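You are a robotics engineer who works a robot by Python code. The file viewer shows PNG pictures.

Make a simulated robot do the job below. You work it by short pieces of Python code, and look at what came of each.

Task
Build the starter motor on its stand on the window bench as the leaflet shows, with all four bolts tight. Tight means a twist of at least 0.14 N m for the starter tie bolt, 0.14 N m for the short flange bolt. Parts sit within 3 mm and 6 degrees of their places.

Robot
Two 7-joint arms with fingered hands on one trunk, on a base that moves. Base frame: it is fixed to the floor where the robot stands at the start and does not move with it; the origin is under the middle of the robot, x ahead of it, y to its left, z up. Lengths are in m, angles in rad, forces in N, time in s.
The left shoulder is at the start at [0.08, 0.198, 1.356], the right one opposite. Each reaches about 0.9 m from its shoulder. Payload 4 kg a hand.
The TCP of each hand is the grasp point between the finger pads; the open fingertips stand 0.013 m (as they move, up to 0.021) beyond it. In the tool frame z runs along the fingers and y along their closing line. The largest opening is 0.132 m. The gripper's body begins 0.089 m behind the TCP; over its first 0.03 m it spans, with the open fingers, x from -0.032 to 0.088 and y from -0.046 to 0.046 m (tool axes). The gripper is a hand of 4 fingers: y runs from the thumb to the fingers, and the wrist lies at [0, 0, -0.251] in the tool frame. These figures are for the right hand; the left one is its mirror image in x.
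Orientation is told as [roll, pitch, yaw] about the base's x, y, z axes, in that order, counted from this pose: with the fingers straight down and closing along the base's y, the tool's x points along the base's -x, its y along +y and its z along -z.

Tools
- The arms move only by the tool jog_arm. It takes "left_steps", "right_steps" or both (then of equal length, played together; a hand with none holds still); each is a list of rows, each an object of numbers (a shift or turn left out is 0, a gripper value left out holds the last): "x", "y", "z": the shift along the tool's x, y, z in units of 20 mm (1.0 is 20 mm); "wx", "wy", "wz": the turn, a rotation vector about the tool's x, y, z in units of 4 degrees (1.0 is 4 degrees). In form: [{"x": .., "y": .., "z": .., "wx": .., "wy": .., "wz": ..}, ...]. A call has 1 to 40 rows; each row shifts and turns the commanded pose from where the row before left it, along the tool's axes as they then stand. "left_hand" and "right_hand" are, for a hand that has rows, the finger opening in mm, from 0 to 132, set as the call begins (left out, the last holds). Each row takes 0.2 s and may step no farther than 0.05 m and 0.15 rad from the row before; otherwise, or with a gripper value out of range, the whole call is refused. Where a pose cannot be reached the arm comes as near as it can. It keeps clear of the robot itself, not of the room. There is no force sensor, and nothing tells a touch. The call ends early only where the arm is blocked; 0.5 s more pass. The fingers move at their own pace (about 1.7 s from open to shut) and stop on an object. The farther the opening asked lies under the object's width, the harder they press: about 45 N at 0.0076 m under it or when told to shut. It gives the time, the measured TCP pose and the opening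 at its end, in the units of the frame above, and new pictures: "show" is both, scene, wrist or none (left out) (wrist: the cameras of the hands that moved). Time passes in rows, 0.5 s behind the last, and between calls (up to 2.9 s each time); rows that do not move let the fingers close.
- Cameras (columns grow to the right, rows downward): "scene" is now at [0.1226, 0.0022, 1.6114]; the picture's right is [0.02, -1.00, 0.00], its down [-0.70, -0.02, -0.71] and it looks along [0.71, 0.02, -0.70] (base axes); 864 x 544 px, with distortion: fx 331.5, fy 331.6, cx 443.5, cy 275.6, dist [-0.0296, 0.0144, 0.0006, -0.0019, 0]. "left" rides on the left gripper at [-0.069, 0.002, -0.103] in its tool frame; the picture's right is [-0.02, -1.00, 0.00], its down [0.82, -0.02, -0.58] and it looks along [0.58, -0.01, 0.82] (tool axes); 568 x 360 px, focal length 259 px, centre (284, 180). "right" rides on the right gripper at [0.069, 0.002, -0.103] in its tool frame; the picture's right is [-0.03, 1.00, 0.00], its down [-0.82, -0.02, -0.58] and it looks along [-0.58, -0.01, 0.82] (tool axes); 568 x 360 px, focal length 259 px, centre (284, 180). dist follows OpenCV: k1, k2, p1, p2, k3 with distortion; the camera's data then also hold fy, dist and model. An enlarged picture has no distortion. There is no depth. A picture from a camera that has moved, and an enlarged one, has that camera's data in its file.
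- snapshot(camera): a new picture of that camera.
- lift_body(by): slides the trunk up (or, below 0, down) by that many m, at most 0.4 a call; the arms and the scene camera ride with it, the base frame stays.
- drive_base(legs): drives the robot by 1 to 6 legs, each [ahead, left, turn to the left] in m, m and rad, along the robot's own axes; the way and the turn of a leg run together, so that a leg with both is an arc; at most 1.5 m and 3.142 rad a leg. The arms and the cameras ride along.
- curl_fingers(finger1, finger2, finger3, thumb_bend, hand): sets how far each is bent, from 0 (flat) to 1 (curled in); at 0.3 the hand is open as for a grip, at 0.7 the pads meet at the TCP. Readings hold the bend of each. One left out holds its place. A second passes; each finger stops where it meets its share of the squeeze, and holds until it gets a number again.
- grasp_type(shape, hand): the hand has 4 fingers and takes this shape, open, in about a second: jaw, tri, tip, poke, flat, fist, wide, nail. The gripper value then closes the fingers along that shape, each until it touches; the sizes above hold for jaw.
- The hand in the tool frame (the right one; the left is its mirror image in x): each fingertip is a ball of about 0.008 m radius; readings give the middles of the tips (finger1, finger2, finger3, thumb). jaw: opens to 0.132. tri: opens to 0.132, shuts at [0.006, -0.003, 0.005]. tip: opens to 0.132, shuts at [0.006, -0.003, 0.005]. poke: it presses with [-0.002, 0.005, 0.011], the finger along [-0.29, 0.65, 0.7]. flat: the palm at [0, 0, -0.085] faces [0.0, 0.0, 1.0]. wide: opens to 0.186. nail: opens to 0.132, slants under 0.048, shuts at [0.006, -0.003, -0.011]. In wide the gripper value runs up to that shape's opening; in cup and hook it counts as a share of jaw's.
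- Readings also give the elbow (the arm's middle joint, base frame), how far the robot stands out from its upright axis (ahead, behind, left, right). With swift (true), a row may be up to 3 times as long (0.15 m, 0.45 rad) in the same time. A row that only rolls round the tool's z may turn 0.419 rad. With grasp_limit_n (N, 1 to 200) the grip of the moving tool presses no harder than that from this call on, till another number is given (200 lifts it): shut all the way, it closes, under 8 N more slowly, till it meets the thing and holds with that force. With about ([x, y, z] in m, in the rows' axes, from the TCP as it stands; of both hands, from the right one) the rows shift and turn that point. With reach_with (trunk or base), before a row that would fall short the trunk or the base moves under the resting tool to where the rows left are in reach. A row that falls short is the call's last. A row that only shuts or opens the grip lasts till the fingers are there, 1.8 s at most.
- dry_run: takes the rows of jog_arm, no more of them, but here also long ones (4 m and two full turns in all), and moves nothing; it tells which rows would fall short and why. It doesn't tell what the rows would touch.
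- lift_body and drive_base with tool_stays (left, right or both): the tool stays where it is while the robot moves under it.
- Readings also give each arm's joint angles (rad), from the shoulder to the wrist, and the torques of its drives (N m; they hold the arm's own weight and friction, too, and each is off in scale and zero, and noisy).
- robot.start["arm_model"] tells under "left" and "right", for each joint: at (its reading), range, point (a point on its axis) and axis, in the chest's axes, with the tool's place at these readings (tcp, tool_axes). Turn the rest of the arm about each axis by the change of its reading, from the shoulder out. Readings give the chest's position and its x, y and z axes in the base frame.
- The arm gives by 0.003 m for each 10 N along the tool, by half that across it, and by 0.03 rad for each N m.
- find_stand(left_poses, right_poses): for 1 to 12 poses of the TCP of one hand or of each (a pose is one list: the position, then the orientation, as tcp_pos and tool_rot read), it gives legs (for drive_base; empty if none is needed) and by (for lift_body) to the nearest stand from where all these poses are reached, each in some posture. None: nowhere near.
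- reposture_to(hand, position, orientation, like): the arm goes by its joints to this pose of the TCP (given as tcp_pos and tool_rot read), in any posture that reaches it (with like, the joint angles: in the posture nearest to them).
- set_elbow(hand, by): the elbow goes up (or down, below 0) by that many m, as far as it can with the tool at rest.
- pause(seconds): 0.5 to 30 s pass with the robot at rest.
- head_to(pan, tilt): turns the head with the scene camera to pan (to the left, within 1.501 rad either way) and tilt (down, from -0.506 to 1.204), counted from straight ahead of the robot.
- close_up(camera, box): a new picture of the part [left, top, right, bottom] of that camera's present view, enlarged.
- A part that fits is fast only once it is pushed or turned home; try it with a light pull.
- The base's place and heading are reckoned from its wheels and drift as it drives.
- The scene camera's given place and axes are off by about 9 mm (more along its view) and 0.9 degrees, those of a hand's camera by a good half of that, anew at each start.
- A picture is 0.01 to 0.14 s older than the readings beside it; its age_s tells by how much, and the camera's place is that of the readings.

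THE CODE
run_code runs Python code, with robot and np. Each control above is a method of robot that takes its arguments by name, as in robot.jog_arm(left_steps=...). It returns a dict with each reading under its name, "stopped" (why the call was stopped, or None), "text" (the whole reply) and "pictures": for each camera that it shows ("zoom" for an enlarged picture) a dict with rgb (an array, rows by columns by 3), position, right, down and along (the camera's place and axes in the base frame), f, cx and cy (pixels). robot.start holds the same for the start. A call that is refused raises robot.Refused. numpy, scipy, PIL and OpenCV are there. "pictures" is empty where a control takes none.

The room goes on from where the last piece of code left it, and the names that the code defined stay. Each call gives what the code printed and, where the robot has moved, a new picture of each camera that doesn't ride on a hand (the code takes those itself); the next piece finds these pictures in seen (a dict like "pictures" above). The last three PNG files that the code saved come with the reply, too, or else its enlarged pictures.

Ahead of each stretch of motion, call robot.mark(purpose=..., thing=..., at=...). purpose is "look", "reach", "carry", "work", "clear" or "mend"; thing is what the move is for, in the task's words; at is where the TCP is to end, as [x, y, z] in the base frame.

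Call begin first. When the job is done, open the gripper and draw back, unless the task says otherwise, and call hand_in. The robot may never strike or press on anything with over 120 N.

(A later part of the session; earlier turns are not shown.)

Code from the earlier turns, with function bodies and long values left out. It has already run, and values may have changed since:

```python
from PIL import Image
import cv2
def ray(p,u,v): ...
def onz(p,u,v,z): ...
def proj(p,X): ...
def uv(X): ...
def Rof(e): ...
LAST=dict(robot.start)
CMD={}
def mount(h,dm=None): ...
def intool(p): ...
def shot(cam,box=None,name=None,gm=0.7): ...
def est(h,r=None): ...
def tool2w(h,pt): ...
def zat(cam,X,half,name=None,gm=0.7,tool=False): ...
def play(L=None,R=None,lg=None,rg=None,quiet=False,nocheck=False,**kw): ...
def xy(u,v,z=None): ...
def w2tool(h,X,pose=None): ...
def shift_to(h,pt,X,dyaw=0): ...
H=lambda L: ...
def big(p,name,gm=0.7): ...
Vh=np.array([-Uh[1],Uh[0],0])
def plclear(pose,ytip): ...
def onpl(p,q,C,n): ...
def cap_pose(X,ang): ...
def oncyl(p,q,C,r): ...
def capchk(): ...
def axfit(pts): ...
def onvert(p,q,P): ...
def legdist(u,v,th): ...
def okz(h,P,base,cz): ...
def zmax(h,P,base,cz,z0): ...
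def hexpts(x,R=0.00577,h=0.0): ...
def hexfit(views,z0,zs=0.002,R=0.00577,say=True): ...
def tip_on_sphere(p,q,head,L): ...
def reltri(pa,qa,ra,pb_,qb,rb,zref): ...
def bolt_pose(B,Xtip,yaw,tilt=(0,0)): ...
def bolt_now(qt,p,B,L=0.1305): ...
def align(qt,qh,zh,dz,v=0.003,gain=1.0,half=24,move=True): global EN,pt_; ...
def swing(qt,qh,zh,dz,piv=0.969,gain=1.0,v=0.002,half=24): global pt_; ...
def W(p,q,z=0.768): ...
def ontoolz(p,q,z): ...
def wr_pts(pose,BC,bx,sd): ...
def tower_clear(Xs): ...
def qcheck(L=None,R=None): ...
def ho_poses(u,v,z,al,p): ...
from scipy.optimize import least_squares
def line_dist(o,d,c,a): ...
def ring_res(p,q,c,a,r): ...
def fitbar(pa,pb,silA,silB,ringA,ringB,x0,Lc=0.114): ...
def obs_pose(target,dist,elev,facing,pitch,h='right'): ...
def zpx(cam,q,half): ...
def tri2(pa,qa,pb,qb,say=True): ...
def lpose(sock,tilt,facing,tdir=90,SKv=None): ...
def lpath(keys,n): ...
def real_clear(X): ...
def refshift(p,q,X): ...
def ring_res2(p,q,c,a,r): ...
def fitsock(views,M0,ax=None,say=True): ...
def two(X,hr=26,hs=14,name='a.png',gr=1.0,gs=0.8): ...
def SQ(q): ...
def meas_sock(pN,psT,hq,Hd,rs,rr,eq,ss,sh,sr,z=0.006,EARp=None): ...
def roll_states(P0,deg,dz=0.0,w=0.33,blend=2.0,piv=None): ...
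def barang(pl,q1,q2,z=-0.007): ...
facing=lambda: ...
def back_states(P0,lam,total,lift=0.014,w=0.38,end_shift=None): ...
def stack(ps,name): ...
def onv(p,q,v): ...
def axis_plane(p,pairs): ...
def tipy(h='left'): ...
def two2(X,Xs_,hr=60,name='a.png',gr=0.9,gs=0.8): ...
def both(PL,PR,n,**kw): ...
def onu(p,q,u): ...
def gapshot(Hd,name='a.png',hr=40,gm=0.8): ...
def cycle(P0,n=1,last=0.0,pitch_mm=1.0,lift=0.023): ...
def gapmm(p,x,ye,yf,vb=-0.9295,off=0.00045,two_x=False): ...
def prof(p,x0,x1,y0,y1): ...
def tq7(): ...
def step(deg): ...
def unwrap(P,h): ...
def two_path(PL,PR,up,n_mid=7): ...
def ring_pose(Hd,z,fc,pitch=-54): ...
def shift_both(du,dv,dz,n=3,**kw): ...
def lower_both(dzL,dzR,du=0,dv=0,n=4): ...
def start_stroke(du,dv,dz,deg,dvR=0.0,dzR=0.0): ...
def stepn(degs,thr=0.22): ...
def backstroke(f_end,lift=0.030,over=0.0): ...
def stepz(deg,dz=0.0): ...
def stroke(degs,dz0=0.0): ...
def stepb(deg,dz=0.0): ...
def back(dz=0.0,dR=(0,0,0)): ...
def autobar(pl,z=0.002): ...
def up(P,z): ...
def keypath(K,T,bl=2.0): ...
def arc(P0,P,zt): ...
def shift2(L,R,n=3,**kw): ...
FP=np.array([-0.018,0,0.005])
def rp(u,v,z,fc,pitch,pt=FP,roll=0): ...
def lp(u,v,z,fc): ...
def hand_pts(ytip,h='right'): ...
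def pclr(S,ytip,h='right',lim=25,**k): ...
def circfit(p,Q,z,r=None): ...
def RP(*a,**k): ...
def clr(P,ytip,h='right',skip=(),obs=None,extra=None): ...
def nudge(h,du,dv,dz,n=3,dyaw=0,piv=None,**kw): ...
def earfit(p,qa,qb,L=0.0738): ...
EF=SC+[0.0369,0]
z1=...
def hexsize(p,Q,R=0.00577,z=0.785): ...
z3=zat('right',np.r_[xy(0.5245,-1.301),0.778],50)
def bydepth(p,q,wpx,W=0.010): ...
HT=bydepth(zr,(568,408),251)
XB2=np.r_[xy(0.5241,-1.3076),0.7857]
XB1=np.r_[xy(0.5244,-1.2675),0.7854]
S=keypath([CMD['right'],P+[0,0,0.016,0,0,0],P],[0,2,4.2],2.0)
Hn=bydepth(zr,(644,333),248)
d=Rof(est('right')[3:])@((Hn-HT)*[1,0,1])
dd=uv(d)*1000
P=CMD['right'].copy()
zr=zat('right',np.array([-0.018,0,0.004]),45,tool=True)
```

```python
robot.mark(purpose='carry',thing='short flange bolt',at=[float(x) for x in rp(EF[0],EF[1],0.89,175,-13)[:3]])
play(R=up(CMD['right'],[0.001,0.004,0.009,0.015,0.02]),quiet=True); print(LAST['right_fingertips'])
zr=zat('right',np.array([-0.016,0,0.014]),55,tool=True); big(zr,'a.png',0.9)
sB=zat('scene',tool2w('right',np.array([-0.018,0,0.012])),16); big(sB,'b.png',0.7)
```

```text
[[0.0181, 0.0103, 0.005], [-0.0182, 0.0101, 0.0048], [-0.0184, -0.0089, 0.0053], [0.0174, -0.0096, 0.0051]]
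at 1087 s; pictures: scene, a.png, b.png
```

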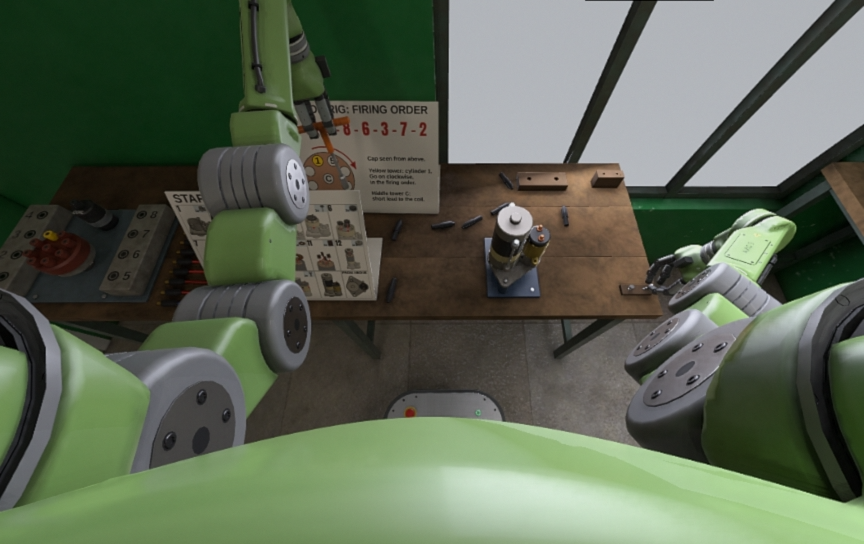

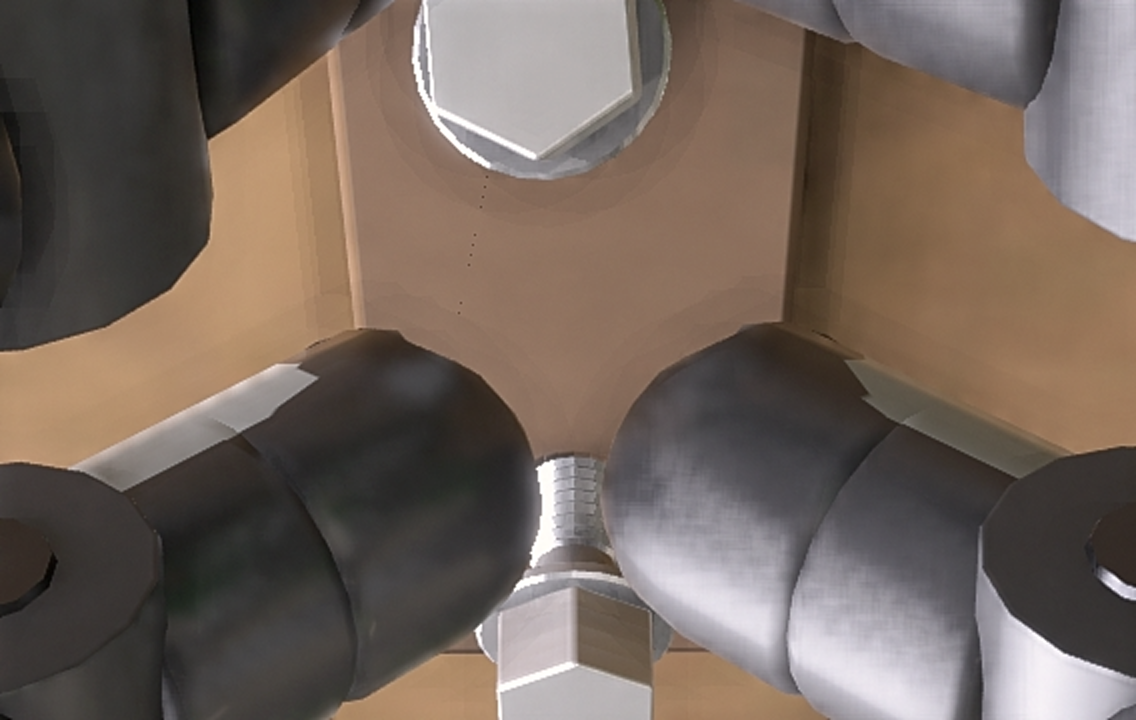

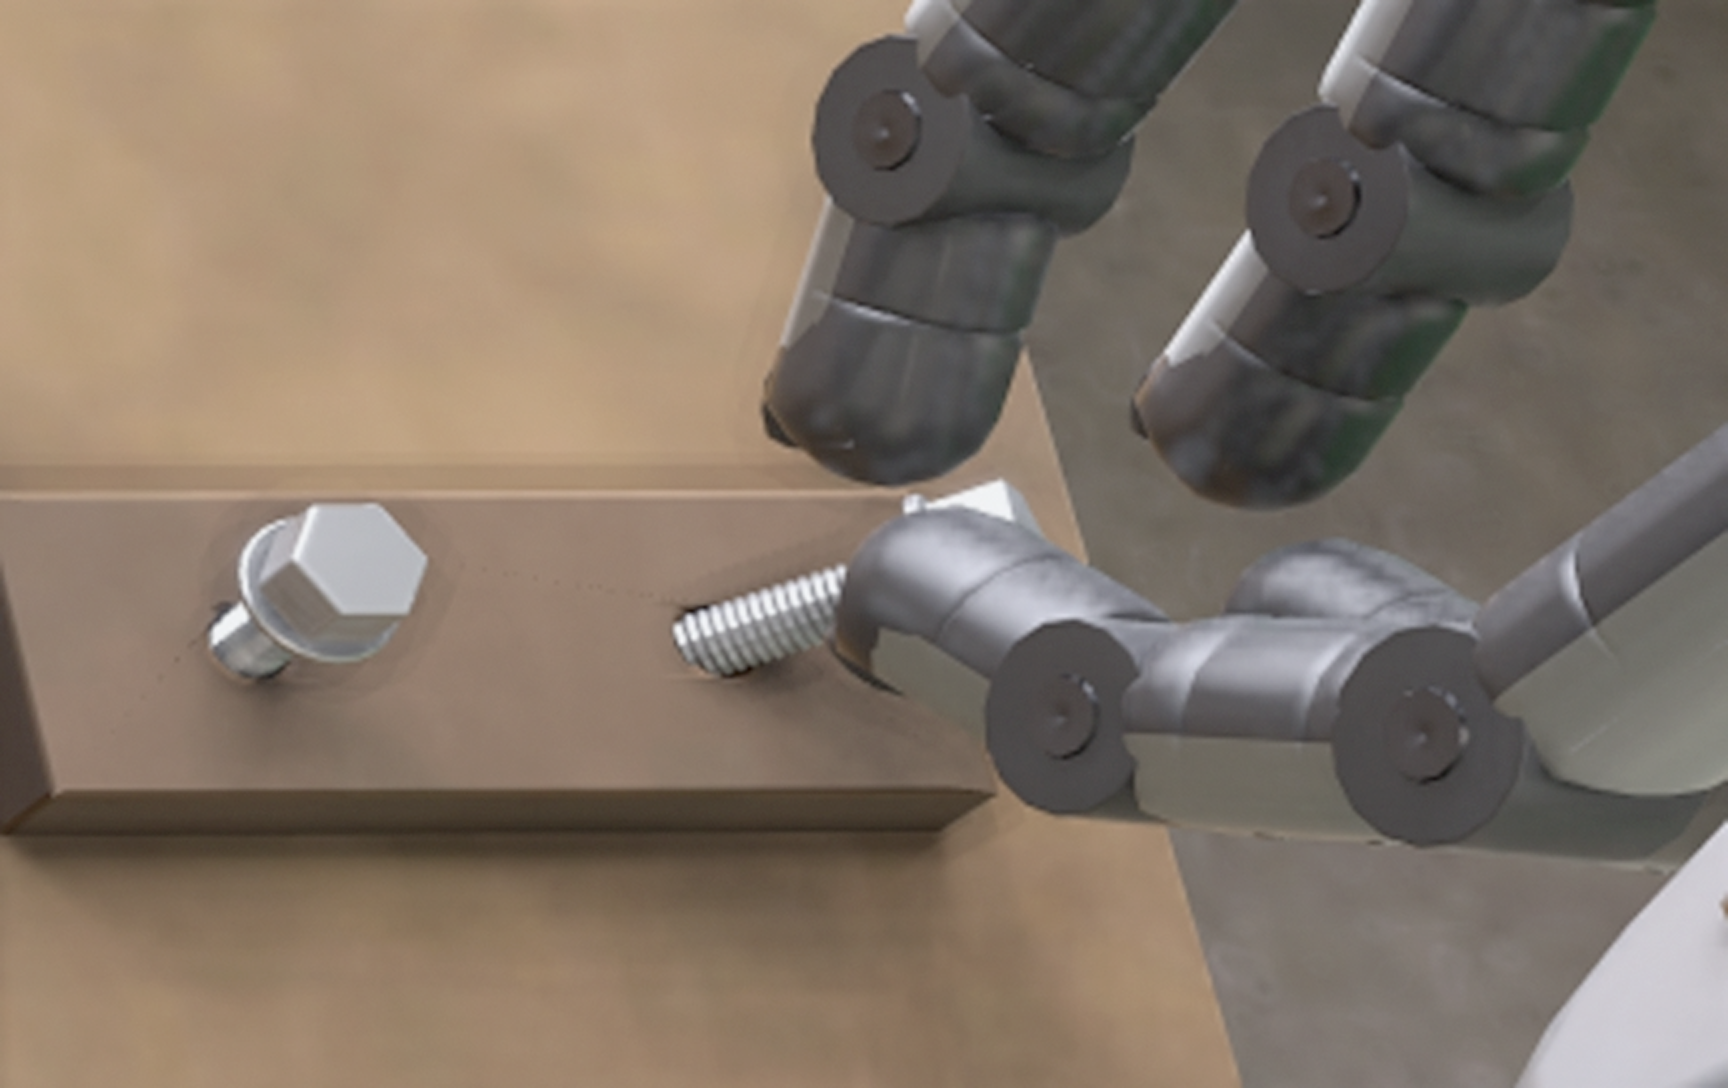

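```python
zr=zat('right',np.r_[xy(0.524,-1.316),0.774],45); big(zr,'a.png',0.9)
sB=zat('scene',np.r_[xy(0.524,-1.316),0.774],14); big(sB,'b.png',0.7)
pr=shot('right'); big(pr,'c.png',0.9)
```

```text
at 1087 s; pictures: a.png, b.png, c.png
```

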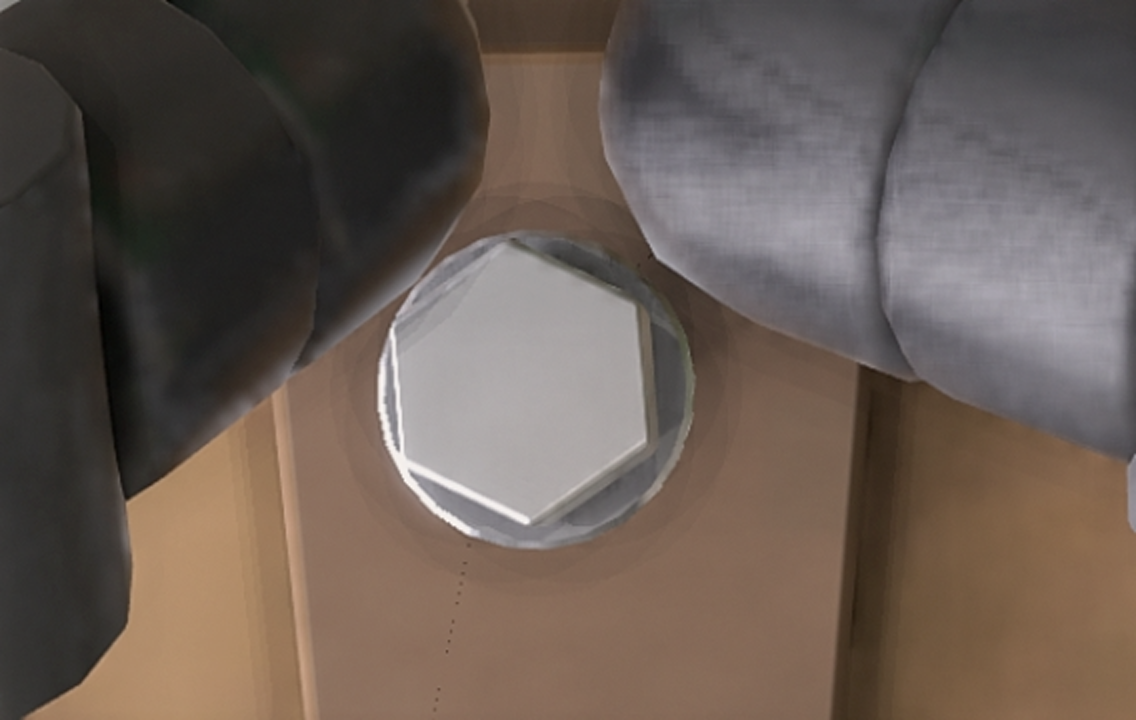

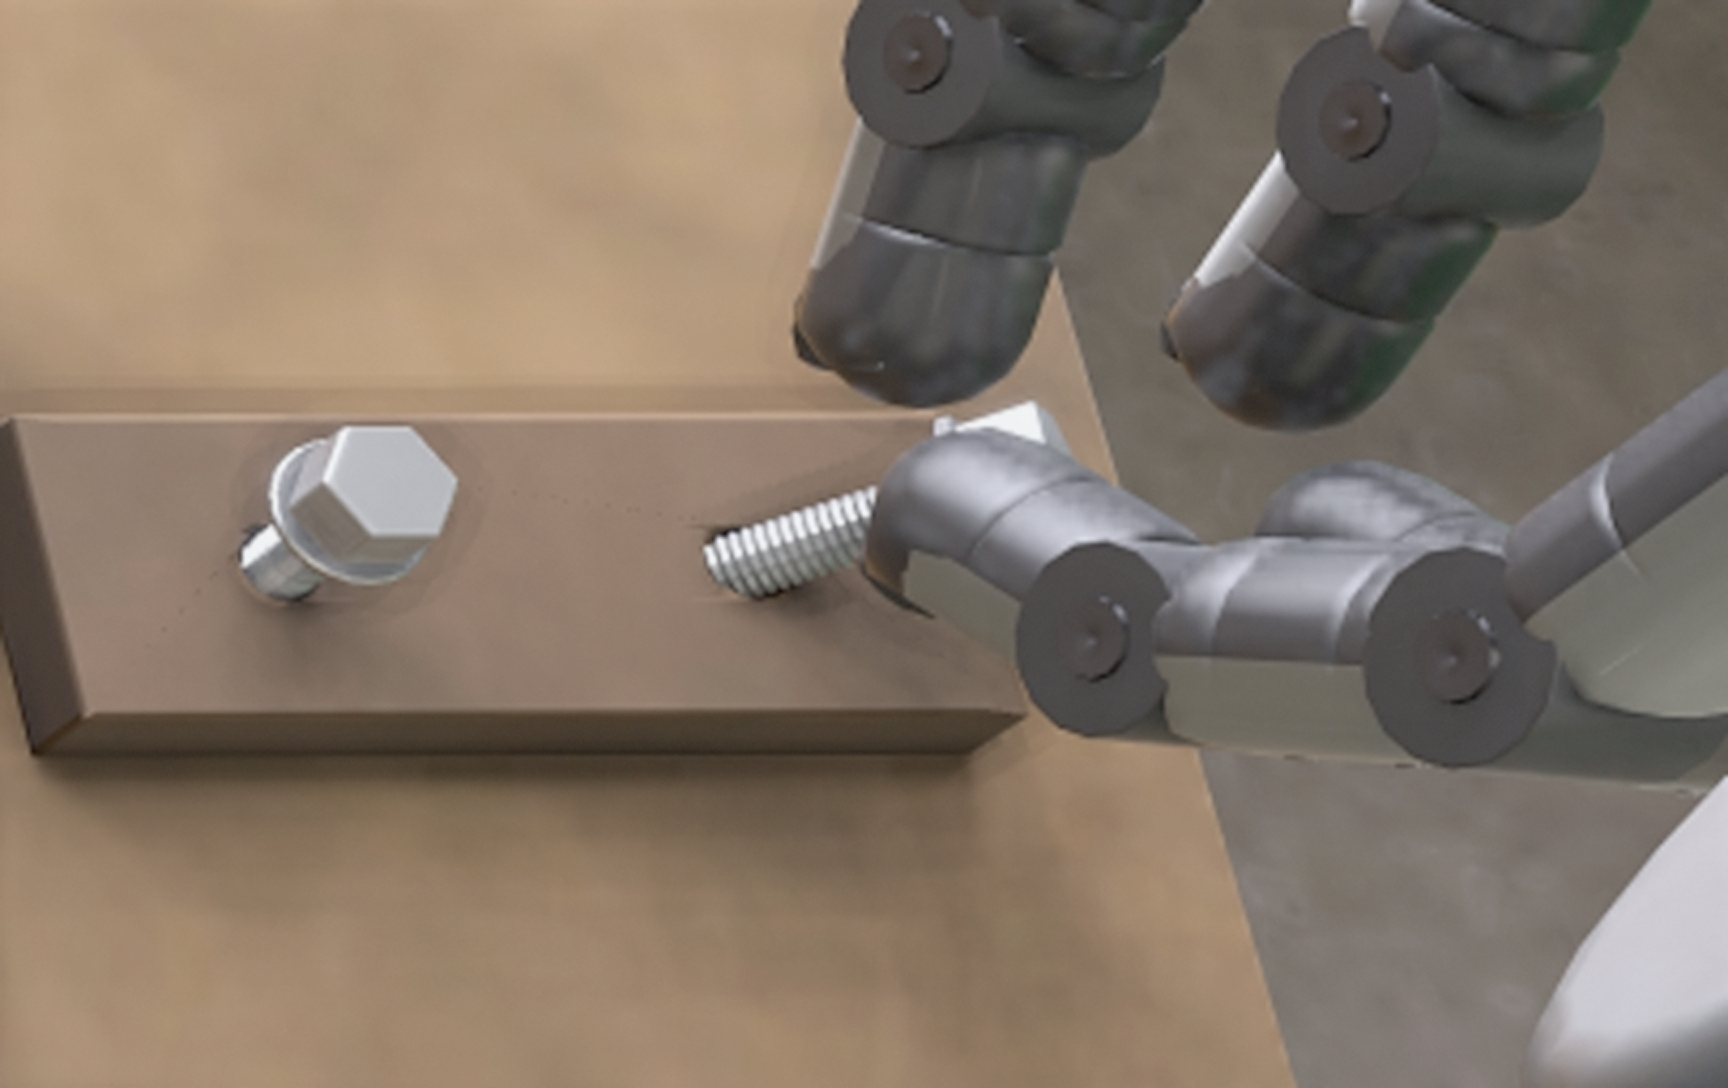

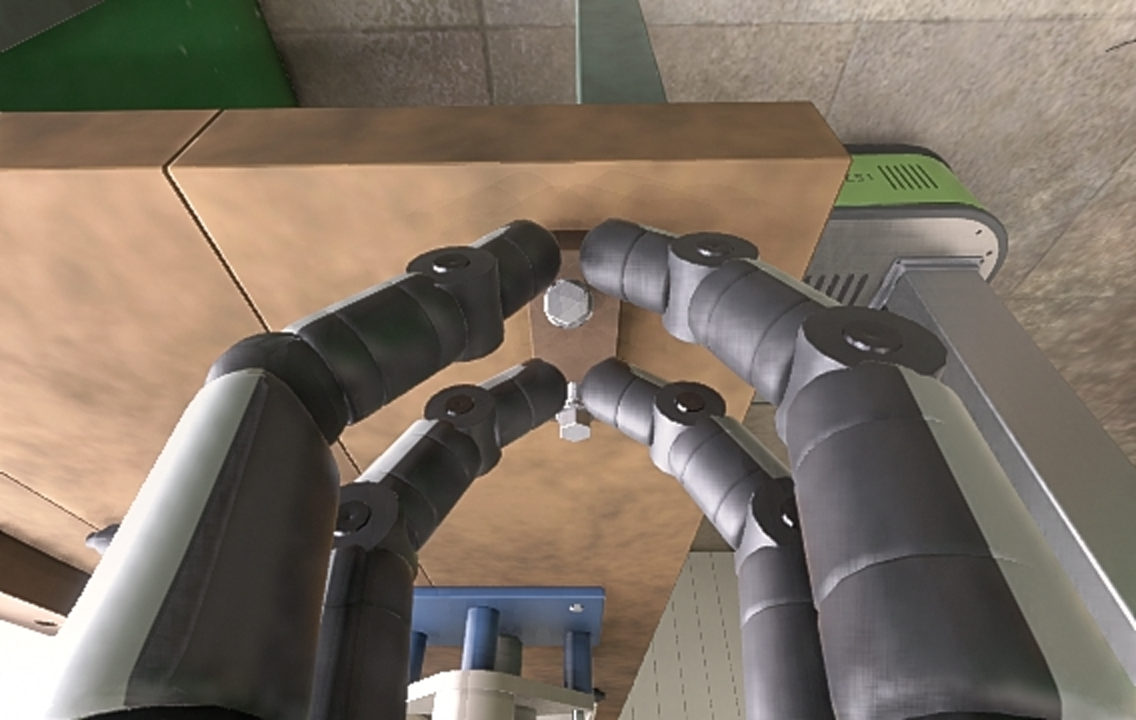

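```python
qh=[(513,240),(641,302),(648,444),(530,523),(403,465),(395,321)]
zr2=zat('right',np.r_[xy(0.524,-1.316),0.774],45)
def hexpnp(p,Q,fl=None,X0=None,ax0=None,R=0.00572,hh=0.0065,RF=0.0065):
    Qp=np.array(H(Q))
    def parts(x):
        ax=ax0+np.array([x[3],x[4],0]); ax/=np.linalg.norm(ax); e1=np.cross(ax,Vh); e1/=np.linalg.norm(e1); e2=np.cross(ax,e1); return X0+x[:3]*1e-3,ax,e1,e2
    def f(x):
        X,ax,e1,e2=parts(x); C=np.array([proj(p,X+R*(np.cos(t)*e1+np.sin(t)*e2)) for t in x[5]+np.arange(6)*np.pi/3]); out=[]
        for q in Qp: k=np.argmin(np.linalg.norm(C-q,axis=1)); out+=list(C[k]-q)
        if fl is not None:
            F=np.array([proj(p,X-hh*ax+RF*(np.cos(t)*e1+np.sin(t)*e2)) for t in np.linspace(0,2*np.pi,721)])
            for q in H(fl): out.append(np.linalg.norm(F-q,axis=1).min())
        return np.array(out)
    best=min((least_squares(f,[0,0,0,0,0,a],x_scale=[1,1,1,.05,.05,.05],diff_step=None) for a in (0.0,0.35,0.7)),key=lambda s:s.cost)
    X,ax,e1,e2=parts(best.x); return X,ax,np.degrees(best.x[5])%60,np.abs(best.fun).max()
X,ax,rot,e=hexpnp(zr2,qh,[(378,390),(695,385),(535,548),(540,231),(425,505),(650,500),(650,275)],np.r_[xy(0.525,-1.324),0.783],-0.68*Vh+[0,0,0.73])
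print(uv(X),uv(ax),rot,e,np.degrees(np.arccos(ax[2])),w2tool('right',X))
print('tip',uv(X-0.0255*ax))
print('bench edge',uv(onz(pr,*H([(570,162)])[0],0.76)),'block end',uv(onz(zr2,*H([(545,53)])[0],0.766)))
# scene: shank line, hole and bolt 1 for reference
for q in ((387,481),): print('bolt1 top scene',uv(onz(sB,*H([q])[0],0.7854)))
print('hole1',uv(onz(sB,*H([(282,565)])[0],0.766)),'hole2',uv(onz(sB,*H([(750,562)])[0],0.766)))
for s in (0,0.0065,0.0255): print(s,np.round(2*np.array(proj(sB,X-s*ax))))
print(np.round(2*np.array(proj(sB,XB1))))
```

```text
[ 0.526  -1.326   0.7863] [ 0.0771 -0.7046  0.7054] 37.11544590298339 2.2163256148413666 45.13850403594617 [ 0.0017 -0.0015  0.0155]
tip [ 0.524  -1.308   0.7683]
bench edge [ 0.5247 -1.3493  0.76  ] block end [ 0.525  -1.3268  0.766 ]
bolt1 top scene [ 0.5256 -1.2707  0.7854]
hole1 [ 0.5257 -1.2718  0.766 ] hole2 [ 0.5258 -1.3122  0.766 ]
0 [1045.  470.]
0.0065 [961. 496.]
0.0255 [720. 571.]
[352. 494.]
at 1087 s; pictures: 2410_zoom.png
```

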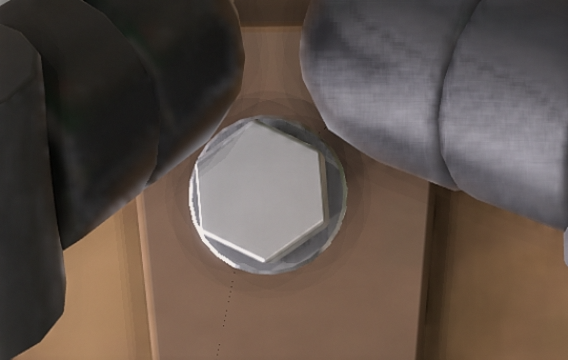

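```python
zq=zat('right',np.array([-0.018,0,0.004]),45,tool=True); pt=intool(zq)
upv=Rof(est('right')[3:]).T@np.array([0,0,1.0]); print(upv)
def onplane_t(q,h):   # plane at height h above the far ball centre
    o,d=ray(pt,*H([q])[0]); return o+d*((FP@upv+h-o@upv)/(d@upv))
for h in (-0.013,-0.015,-0.017,-0.019):
    L1,R1,L2,R2=[onplane_t(q,h) for q in ((257,60),(908,60),(340,715),(842,715))]
    print(h,'width',round((R1-L1)[1]*1000,2),round((R2-L2)[1]*1000,2),'near rims apart',round(np.linalg.norm(onplane_t((582,55),h)-onplane_t((590,586),h))*1000,2),'hole2 rim x',round(onplane_t((582,55),h)[0]*1000,1))
# block width from the hover picture and the scene camera
for z in (0.766,):
    print(uv(onz(z1,*H([(356,600)])[0],z)-onz(z1,*H([(760,597)])[0],z)), uv(onz(sB,*H([(500,413)])[0],z)-onz(sB,*H([(560,712)])[0],z)))
print(uv(onz(z1,*H([(552,349)])[0],0.766)-onz(z3,*H([(580,86)])[0],0.766)))
```

```text
[-0.2252 -0.0031 -0.9743]
-0.013 width 27.54 27.16 near rims apart 39.67 hole2 rim x -11.9
-0.015 width 28.12 27.74 near rims apart 40.5 hole2 rim x -13.5
-0.017 width 28.7 28.31 near rims apart 41.34 hole2 rim x -15.1
-0.019 width 29.28 28.88 near rims apart 42.18 hole2 rim x -16.7
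[ 0.0281 -0.0003  0.    ] [ 0.0277 -0.0016  0.    ]
[0.0005 0.04   0.    ]
at 1087 s; pictures: 2412_zoom.png
```

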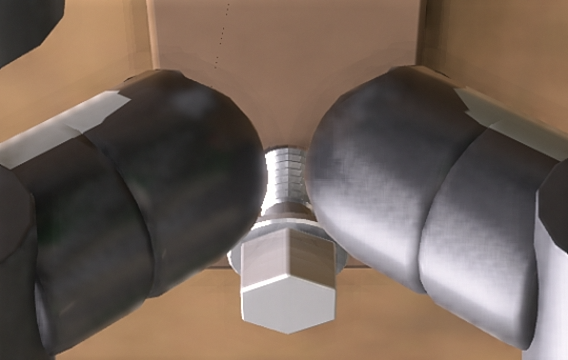

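```python
zr3=zat('right',np.r_[xy(0.524,-1.288),0.772],70); big(zr3,'a.png',0.9)
sB=zat('scene',np.r_[xy(0.524,-1.305),0.774],10); big(sB,'b.png',0.7)
for z in (0.764,0.766,0.768):
    Ls=[uv(onz(zr2,*H([q])[0],z)) for q in ((275,400),(308,718),(858,372),(833,718))]
    print(z,[round((Ls[0][0]-Ls[2][0])*1000,2),round((Ls[1][0]-Ls[3][0])*1000,2)],uv(onz(zr2,*H([(545,53)])[0],z)))
```

```text
0.764 [np.float64(28.39), np.float64(28.43)] [ 0.525  -1.3254  0.764 ]
0.766 [np.float64(27.91), np.float64(27.95)] [ 0.525  -1.3268  0.766 ]
0.768 [np.float64(27.43), np.float64(27.47)] [ 0.525  -1.3283  0.768 ]
at 1087 s; pictures: a.png, b.png
```

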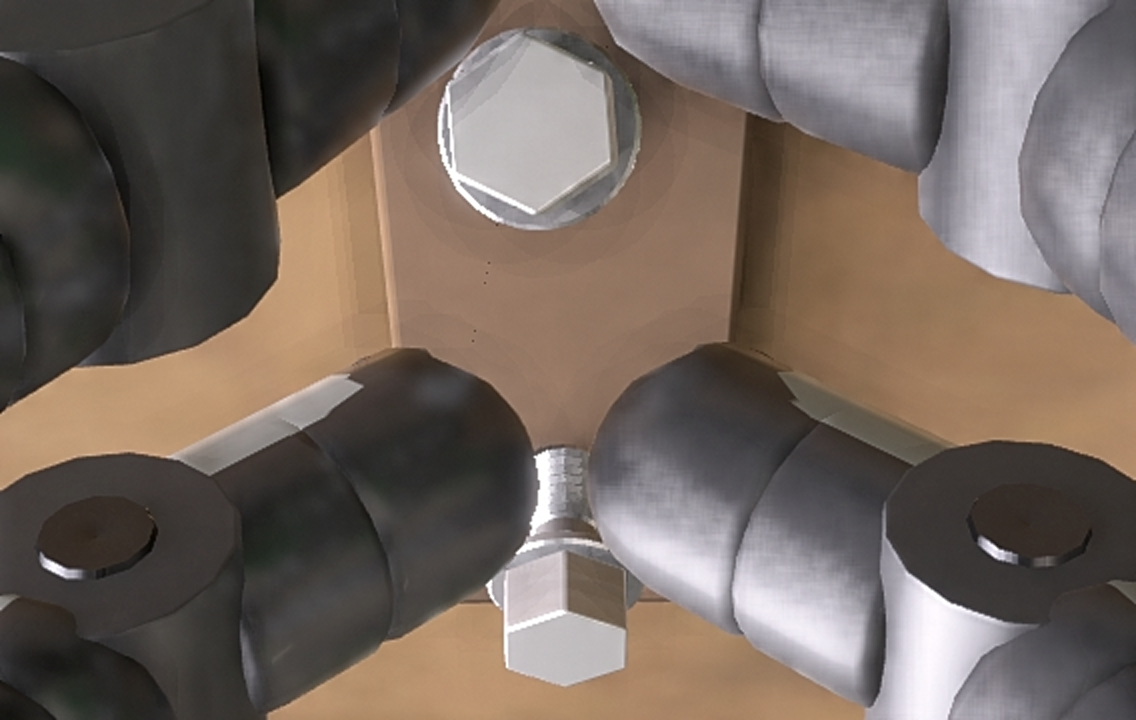

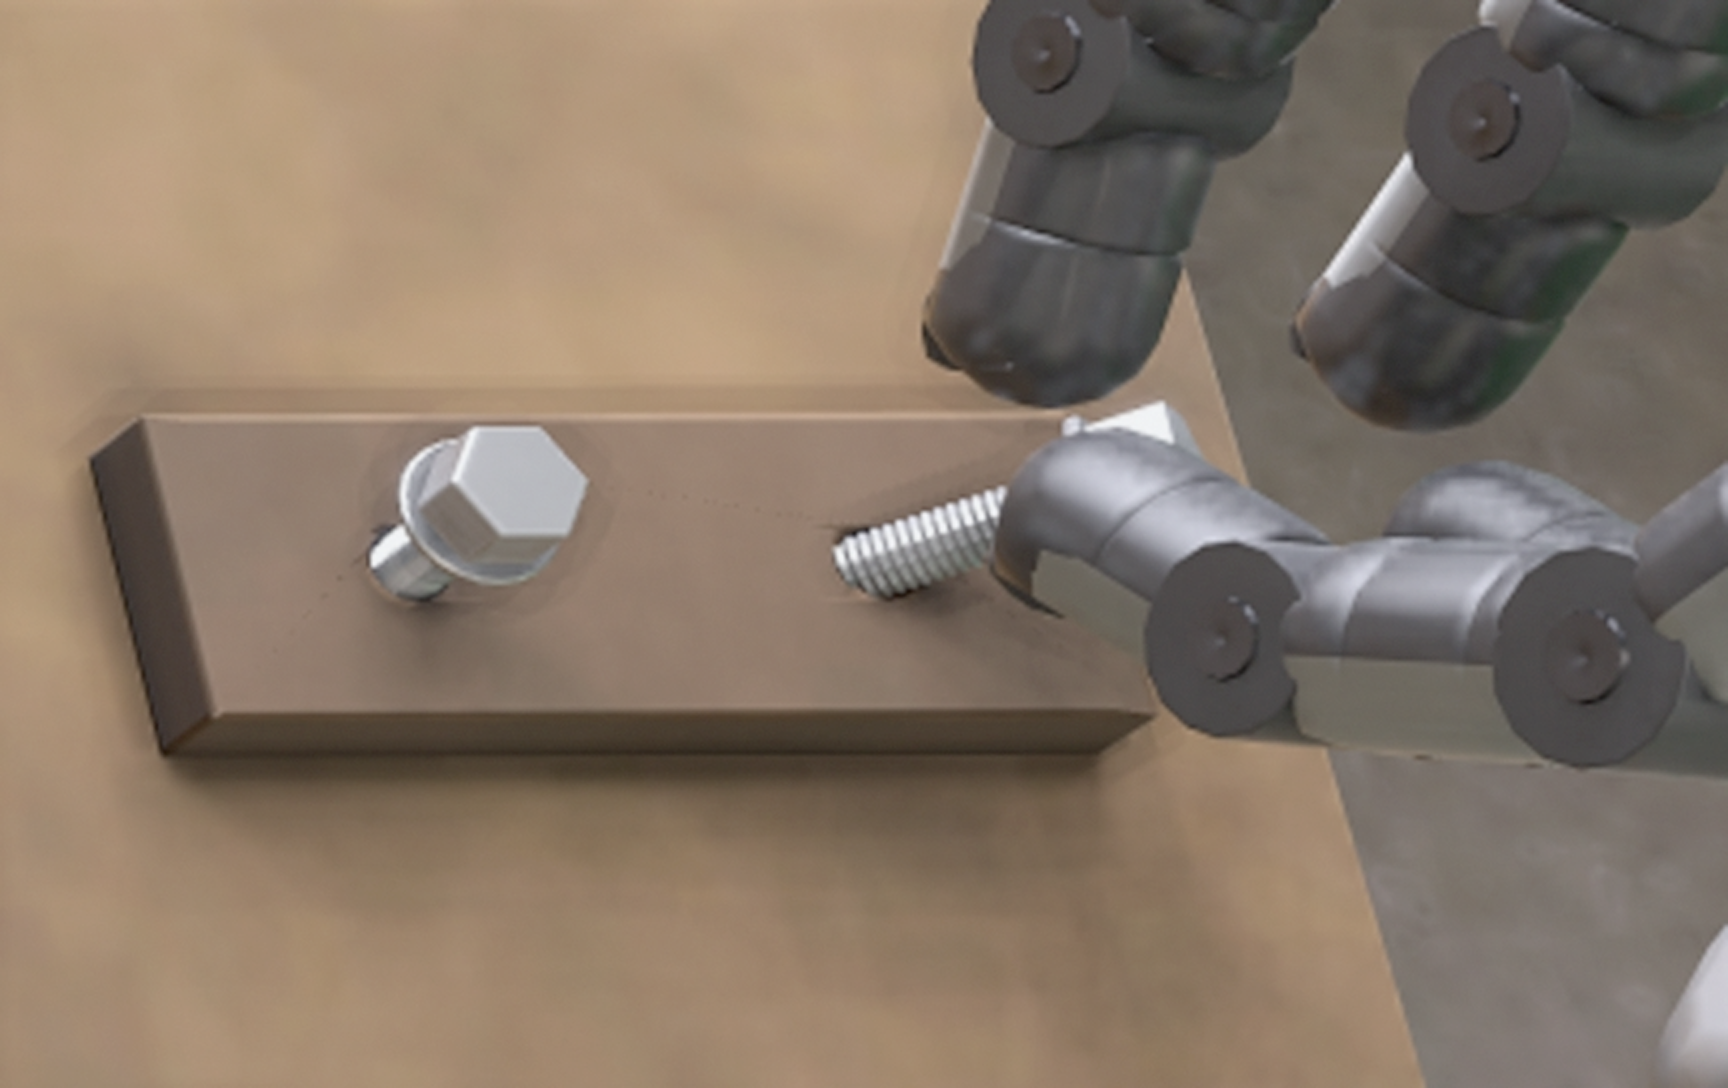

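```python
cor=np.r_[xy(0.511,-1.3268),0.7657]; print(uv(onz(zr3,*H([(734,300)])[0],0.7657)))
sc,sh=refshift(sB,(1153,714),cor); print(sh*1000, uv(onz(sc,*H([(218,714)])[0],0.7657)),uv(onz(sc,*H([(143,417)])[0],0.7657)))
e1=np.cross(ax,Vh); e1/=np.linalg.norm(e1); e2=np.cross(ax,e1)
for s in (0,1,2,3):
    Xs=X-s*1e-3*ax; C=[np.round(2*np.array(proj(sc,Xs+0.00575*(np.cos(t)*e1+np.sin(t)*e2)))) for t in np.radians(rot)+np.arange(6)*np.pi/3]
    F=np.array([2*np.array(proj(sc,Xs-0.007*ax+0.0065*(np.cos(t)*e1+np.sin(t)*e2))) for t in np.linspace(0,6.283,60)])
    print(s,min(C,key=lambda c:c[1]),'flange top',np.round(F[np.argmin(F[:,1])]),'tip',np.round(2*np.array(proj(sc,Xs-0.0255*ax))))
o1,d1=ray(zr3,*H([(565,648)])[0]); o2,d2=ray(sc,*H([(519,481)])[0])
A=np.array([d1,-d2]).T; t=np.linalg.lstsq(A,o2-o1,rcond=None)[0]; print('bolt1',uv(o1+t[0]*d1),uv(o2+t[1]*d2))
print('far balls in scene',[np.round(2*np.array(proj(sc,tool2w('right',np.array(t))))) for t in LAST['right_fingertips']])
```

```text
[ 0.5104 -1.2879  0.7657]
[-0.8471  3.7394 -2.539 ] [ 0.5114 -1.2469  0.7657] [ 0.5388 -1.2466  0.7657]
0 [1207.  399.] flange top [1115.  416.] tip [911. 561.]
1 [1194.  403.] flange top [1102.  420.] tip [899. 565.]
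2 [1181.  407.] flange top [1089.  424.] tip [886. 569.]
3 [1168.  411.] flange top [1076.  428.] tip [874. 573.]
bolt1 [ 0.5246 -1.2659  0.7847] [ 0.525  -1.2659  0.7848]
far balls in scene [array([1542.,  561.]), array([1176.,  524.]), array([1109.,  314.]), array([1468.,  340.])]
at 1087 s; pictures: none, as the robot has not moved
```

```python
def sph_outline(p,C,r):
    o=np.asarray(p['position']); d=C-o; L=np.linalg.norm(d); d/=L; a=np.cross(d,[0.3,0.2,1]); a/=np.linalg.norm(a); b=np.cross(d,a)
    return np.array([2*np.array(proj(p,C+r*(np.cos(t)*a+np.sin(t)*b)))+0.5 for t in np.linspace(0,2*np.pi,60)])
def ov(p,name,dX=np.zeros(3),extra=()):
    im=cv2.resize((255*(p['rgb']/255.)**0.7).astype(np.uint8),None,fx=2,fy=2,interpolation=cv2.INTER_CUBIC)
    for t in LAST['right_fingertips']:
        C=tool2w('right',np.array(t))+dX; cv2.polylines(im,[sph_outline(p,C,0.008).astype(np.int32)],True,(255,0,0),2)
    for c in extra: cv2.polylines(im,[np.array([2*np.array(proj(p,q))+0.5 for q in c]).astype(np.int32)],True,(0,255,0),1)
    Image.fromarray(im).save(name)
blk=[np.r_[xy(u,v),0.7657] for u,v in ((0.511,-1.3268),(0.539,-1.3268),(0.5385,-1.2468),(0.5105,-1.2468))]
sW=zat('scene',np.r_[xy(0.524,-1.315),0.79],30); scW=dict(sW); scW['position']=np.asarray(sW['position'])+sh
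ov(scW,'a.png',extra=[blk]); zr4=zat('right',np.r_[xy(0.524,-1.298),0.772],100); ov(zr4,'b.png',extra=[blk])
r=robot.snapshot(camera='right')['pictures']['right']; print(r['position'],zr4['position'],r['along'],zr4['along'],r['f'])
```

```text
[ 0.8805 -1.2259  0.8869] [ 0.882  -1.2216  0.8828] [-0.1846  0.7241 -0.6645] [-0.1821  0.7245 -0.6647] 259.0
at 1087 s; pictures: a.png, b.png
```

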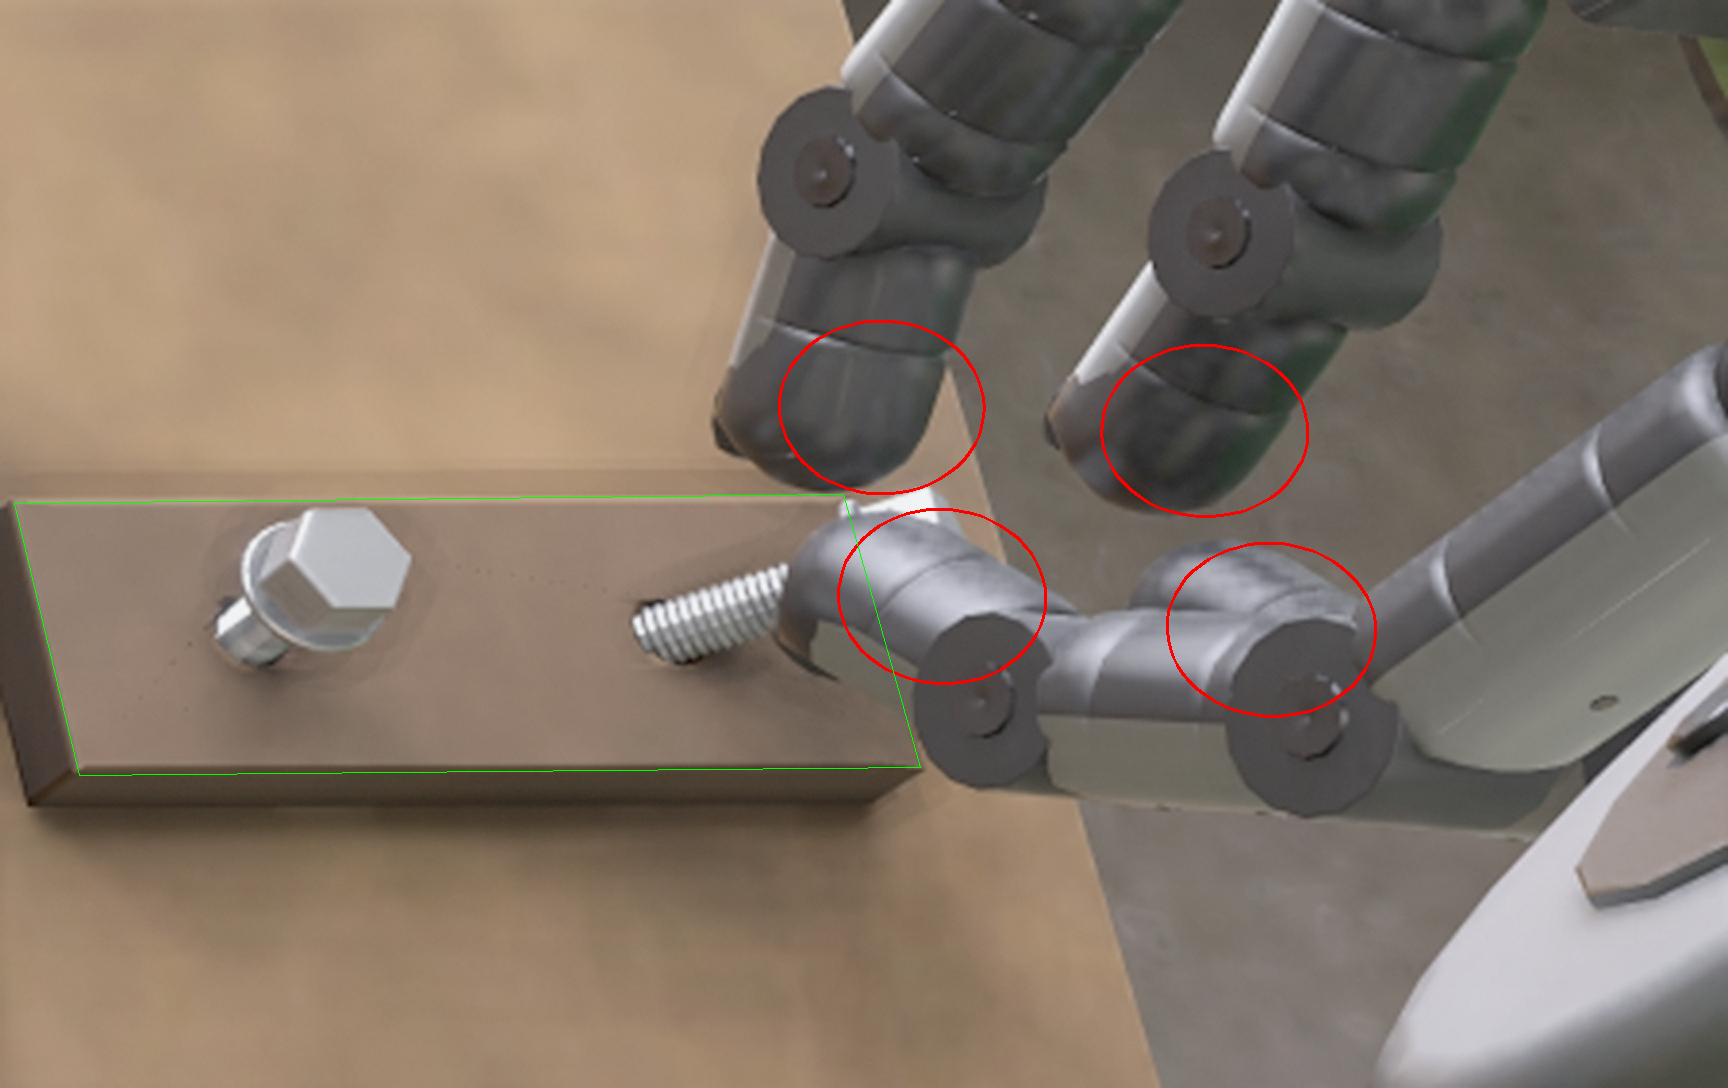

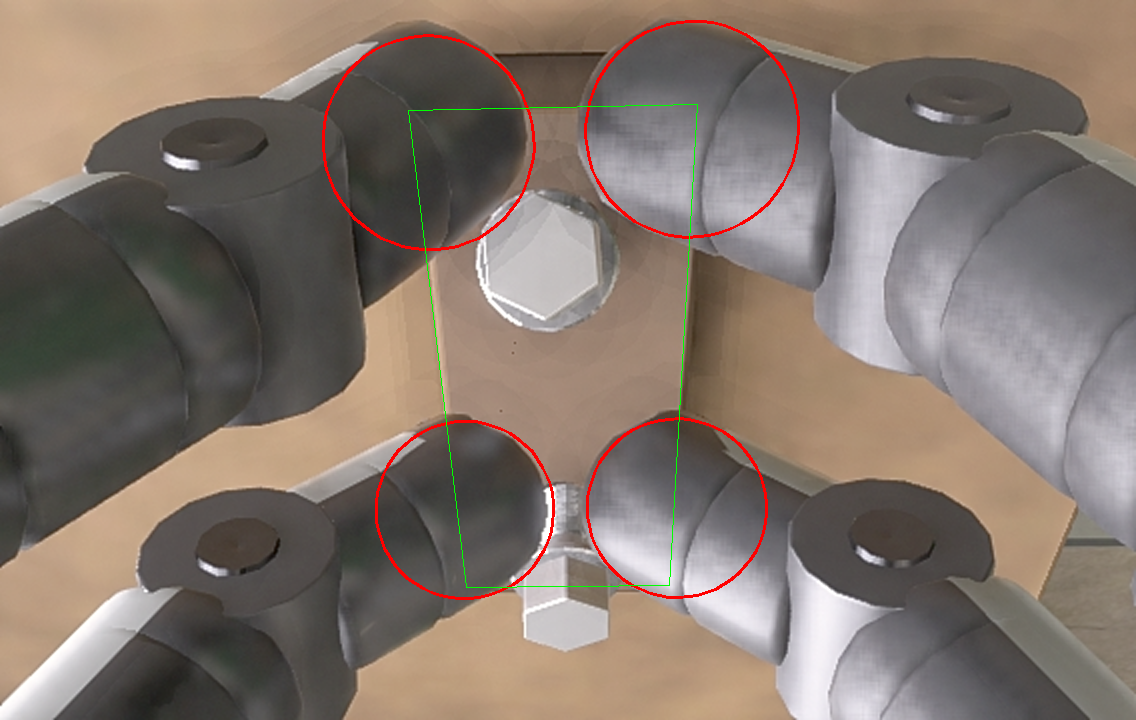

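```python
cam_t=mount('right')[0]; rayt=(FP-cam_t)/np.linalg.norm(FP-cam_t); FPE=FP+0.0038*rayt; print(cam_t,FPE)
T=X-0.0055*ax; print(uv(T),uv(tool2w('right',FPE)))
P=shift_to('right',FPE,T)
robot.mark(purpose='mend',thing='short flange bolt',at=[float(x) for x in P[:3]])
f=np.r_[0,0,(1-np.cos(np.linspace(0,np.pi,7)[1:]))/2]; S=CMD['right']+np.outer(f,P-CMD['right'])
play(R=S,rg=24,quiet=True); print(uv(tool2w('right',FPE)),tipy('right'))
zr=zat('right',np.array([-0.018,0,0.004]),45,tool=True); big(zr,'a.png',0.9)
sB=zat('scene',np.r_[xy(0.524,-1.32),0.78],10); big(sB,'b.png',0.7)
```

```text
[ 0.0646  0.0008 -0.0981] [-0.0204 -0.      0.008 ]
[ 0.5256 -1.3221  0.7824] [ 0.5244 -1.3062  0.7986]
[ 0.5247 -1.3197  0.7824] [19.6, 20.4, -20.0, -20.0]
at 1091 s; pictures: scene, a.png, b.png
```

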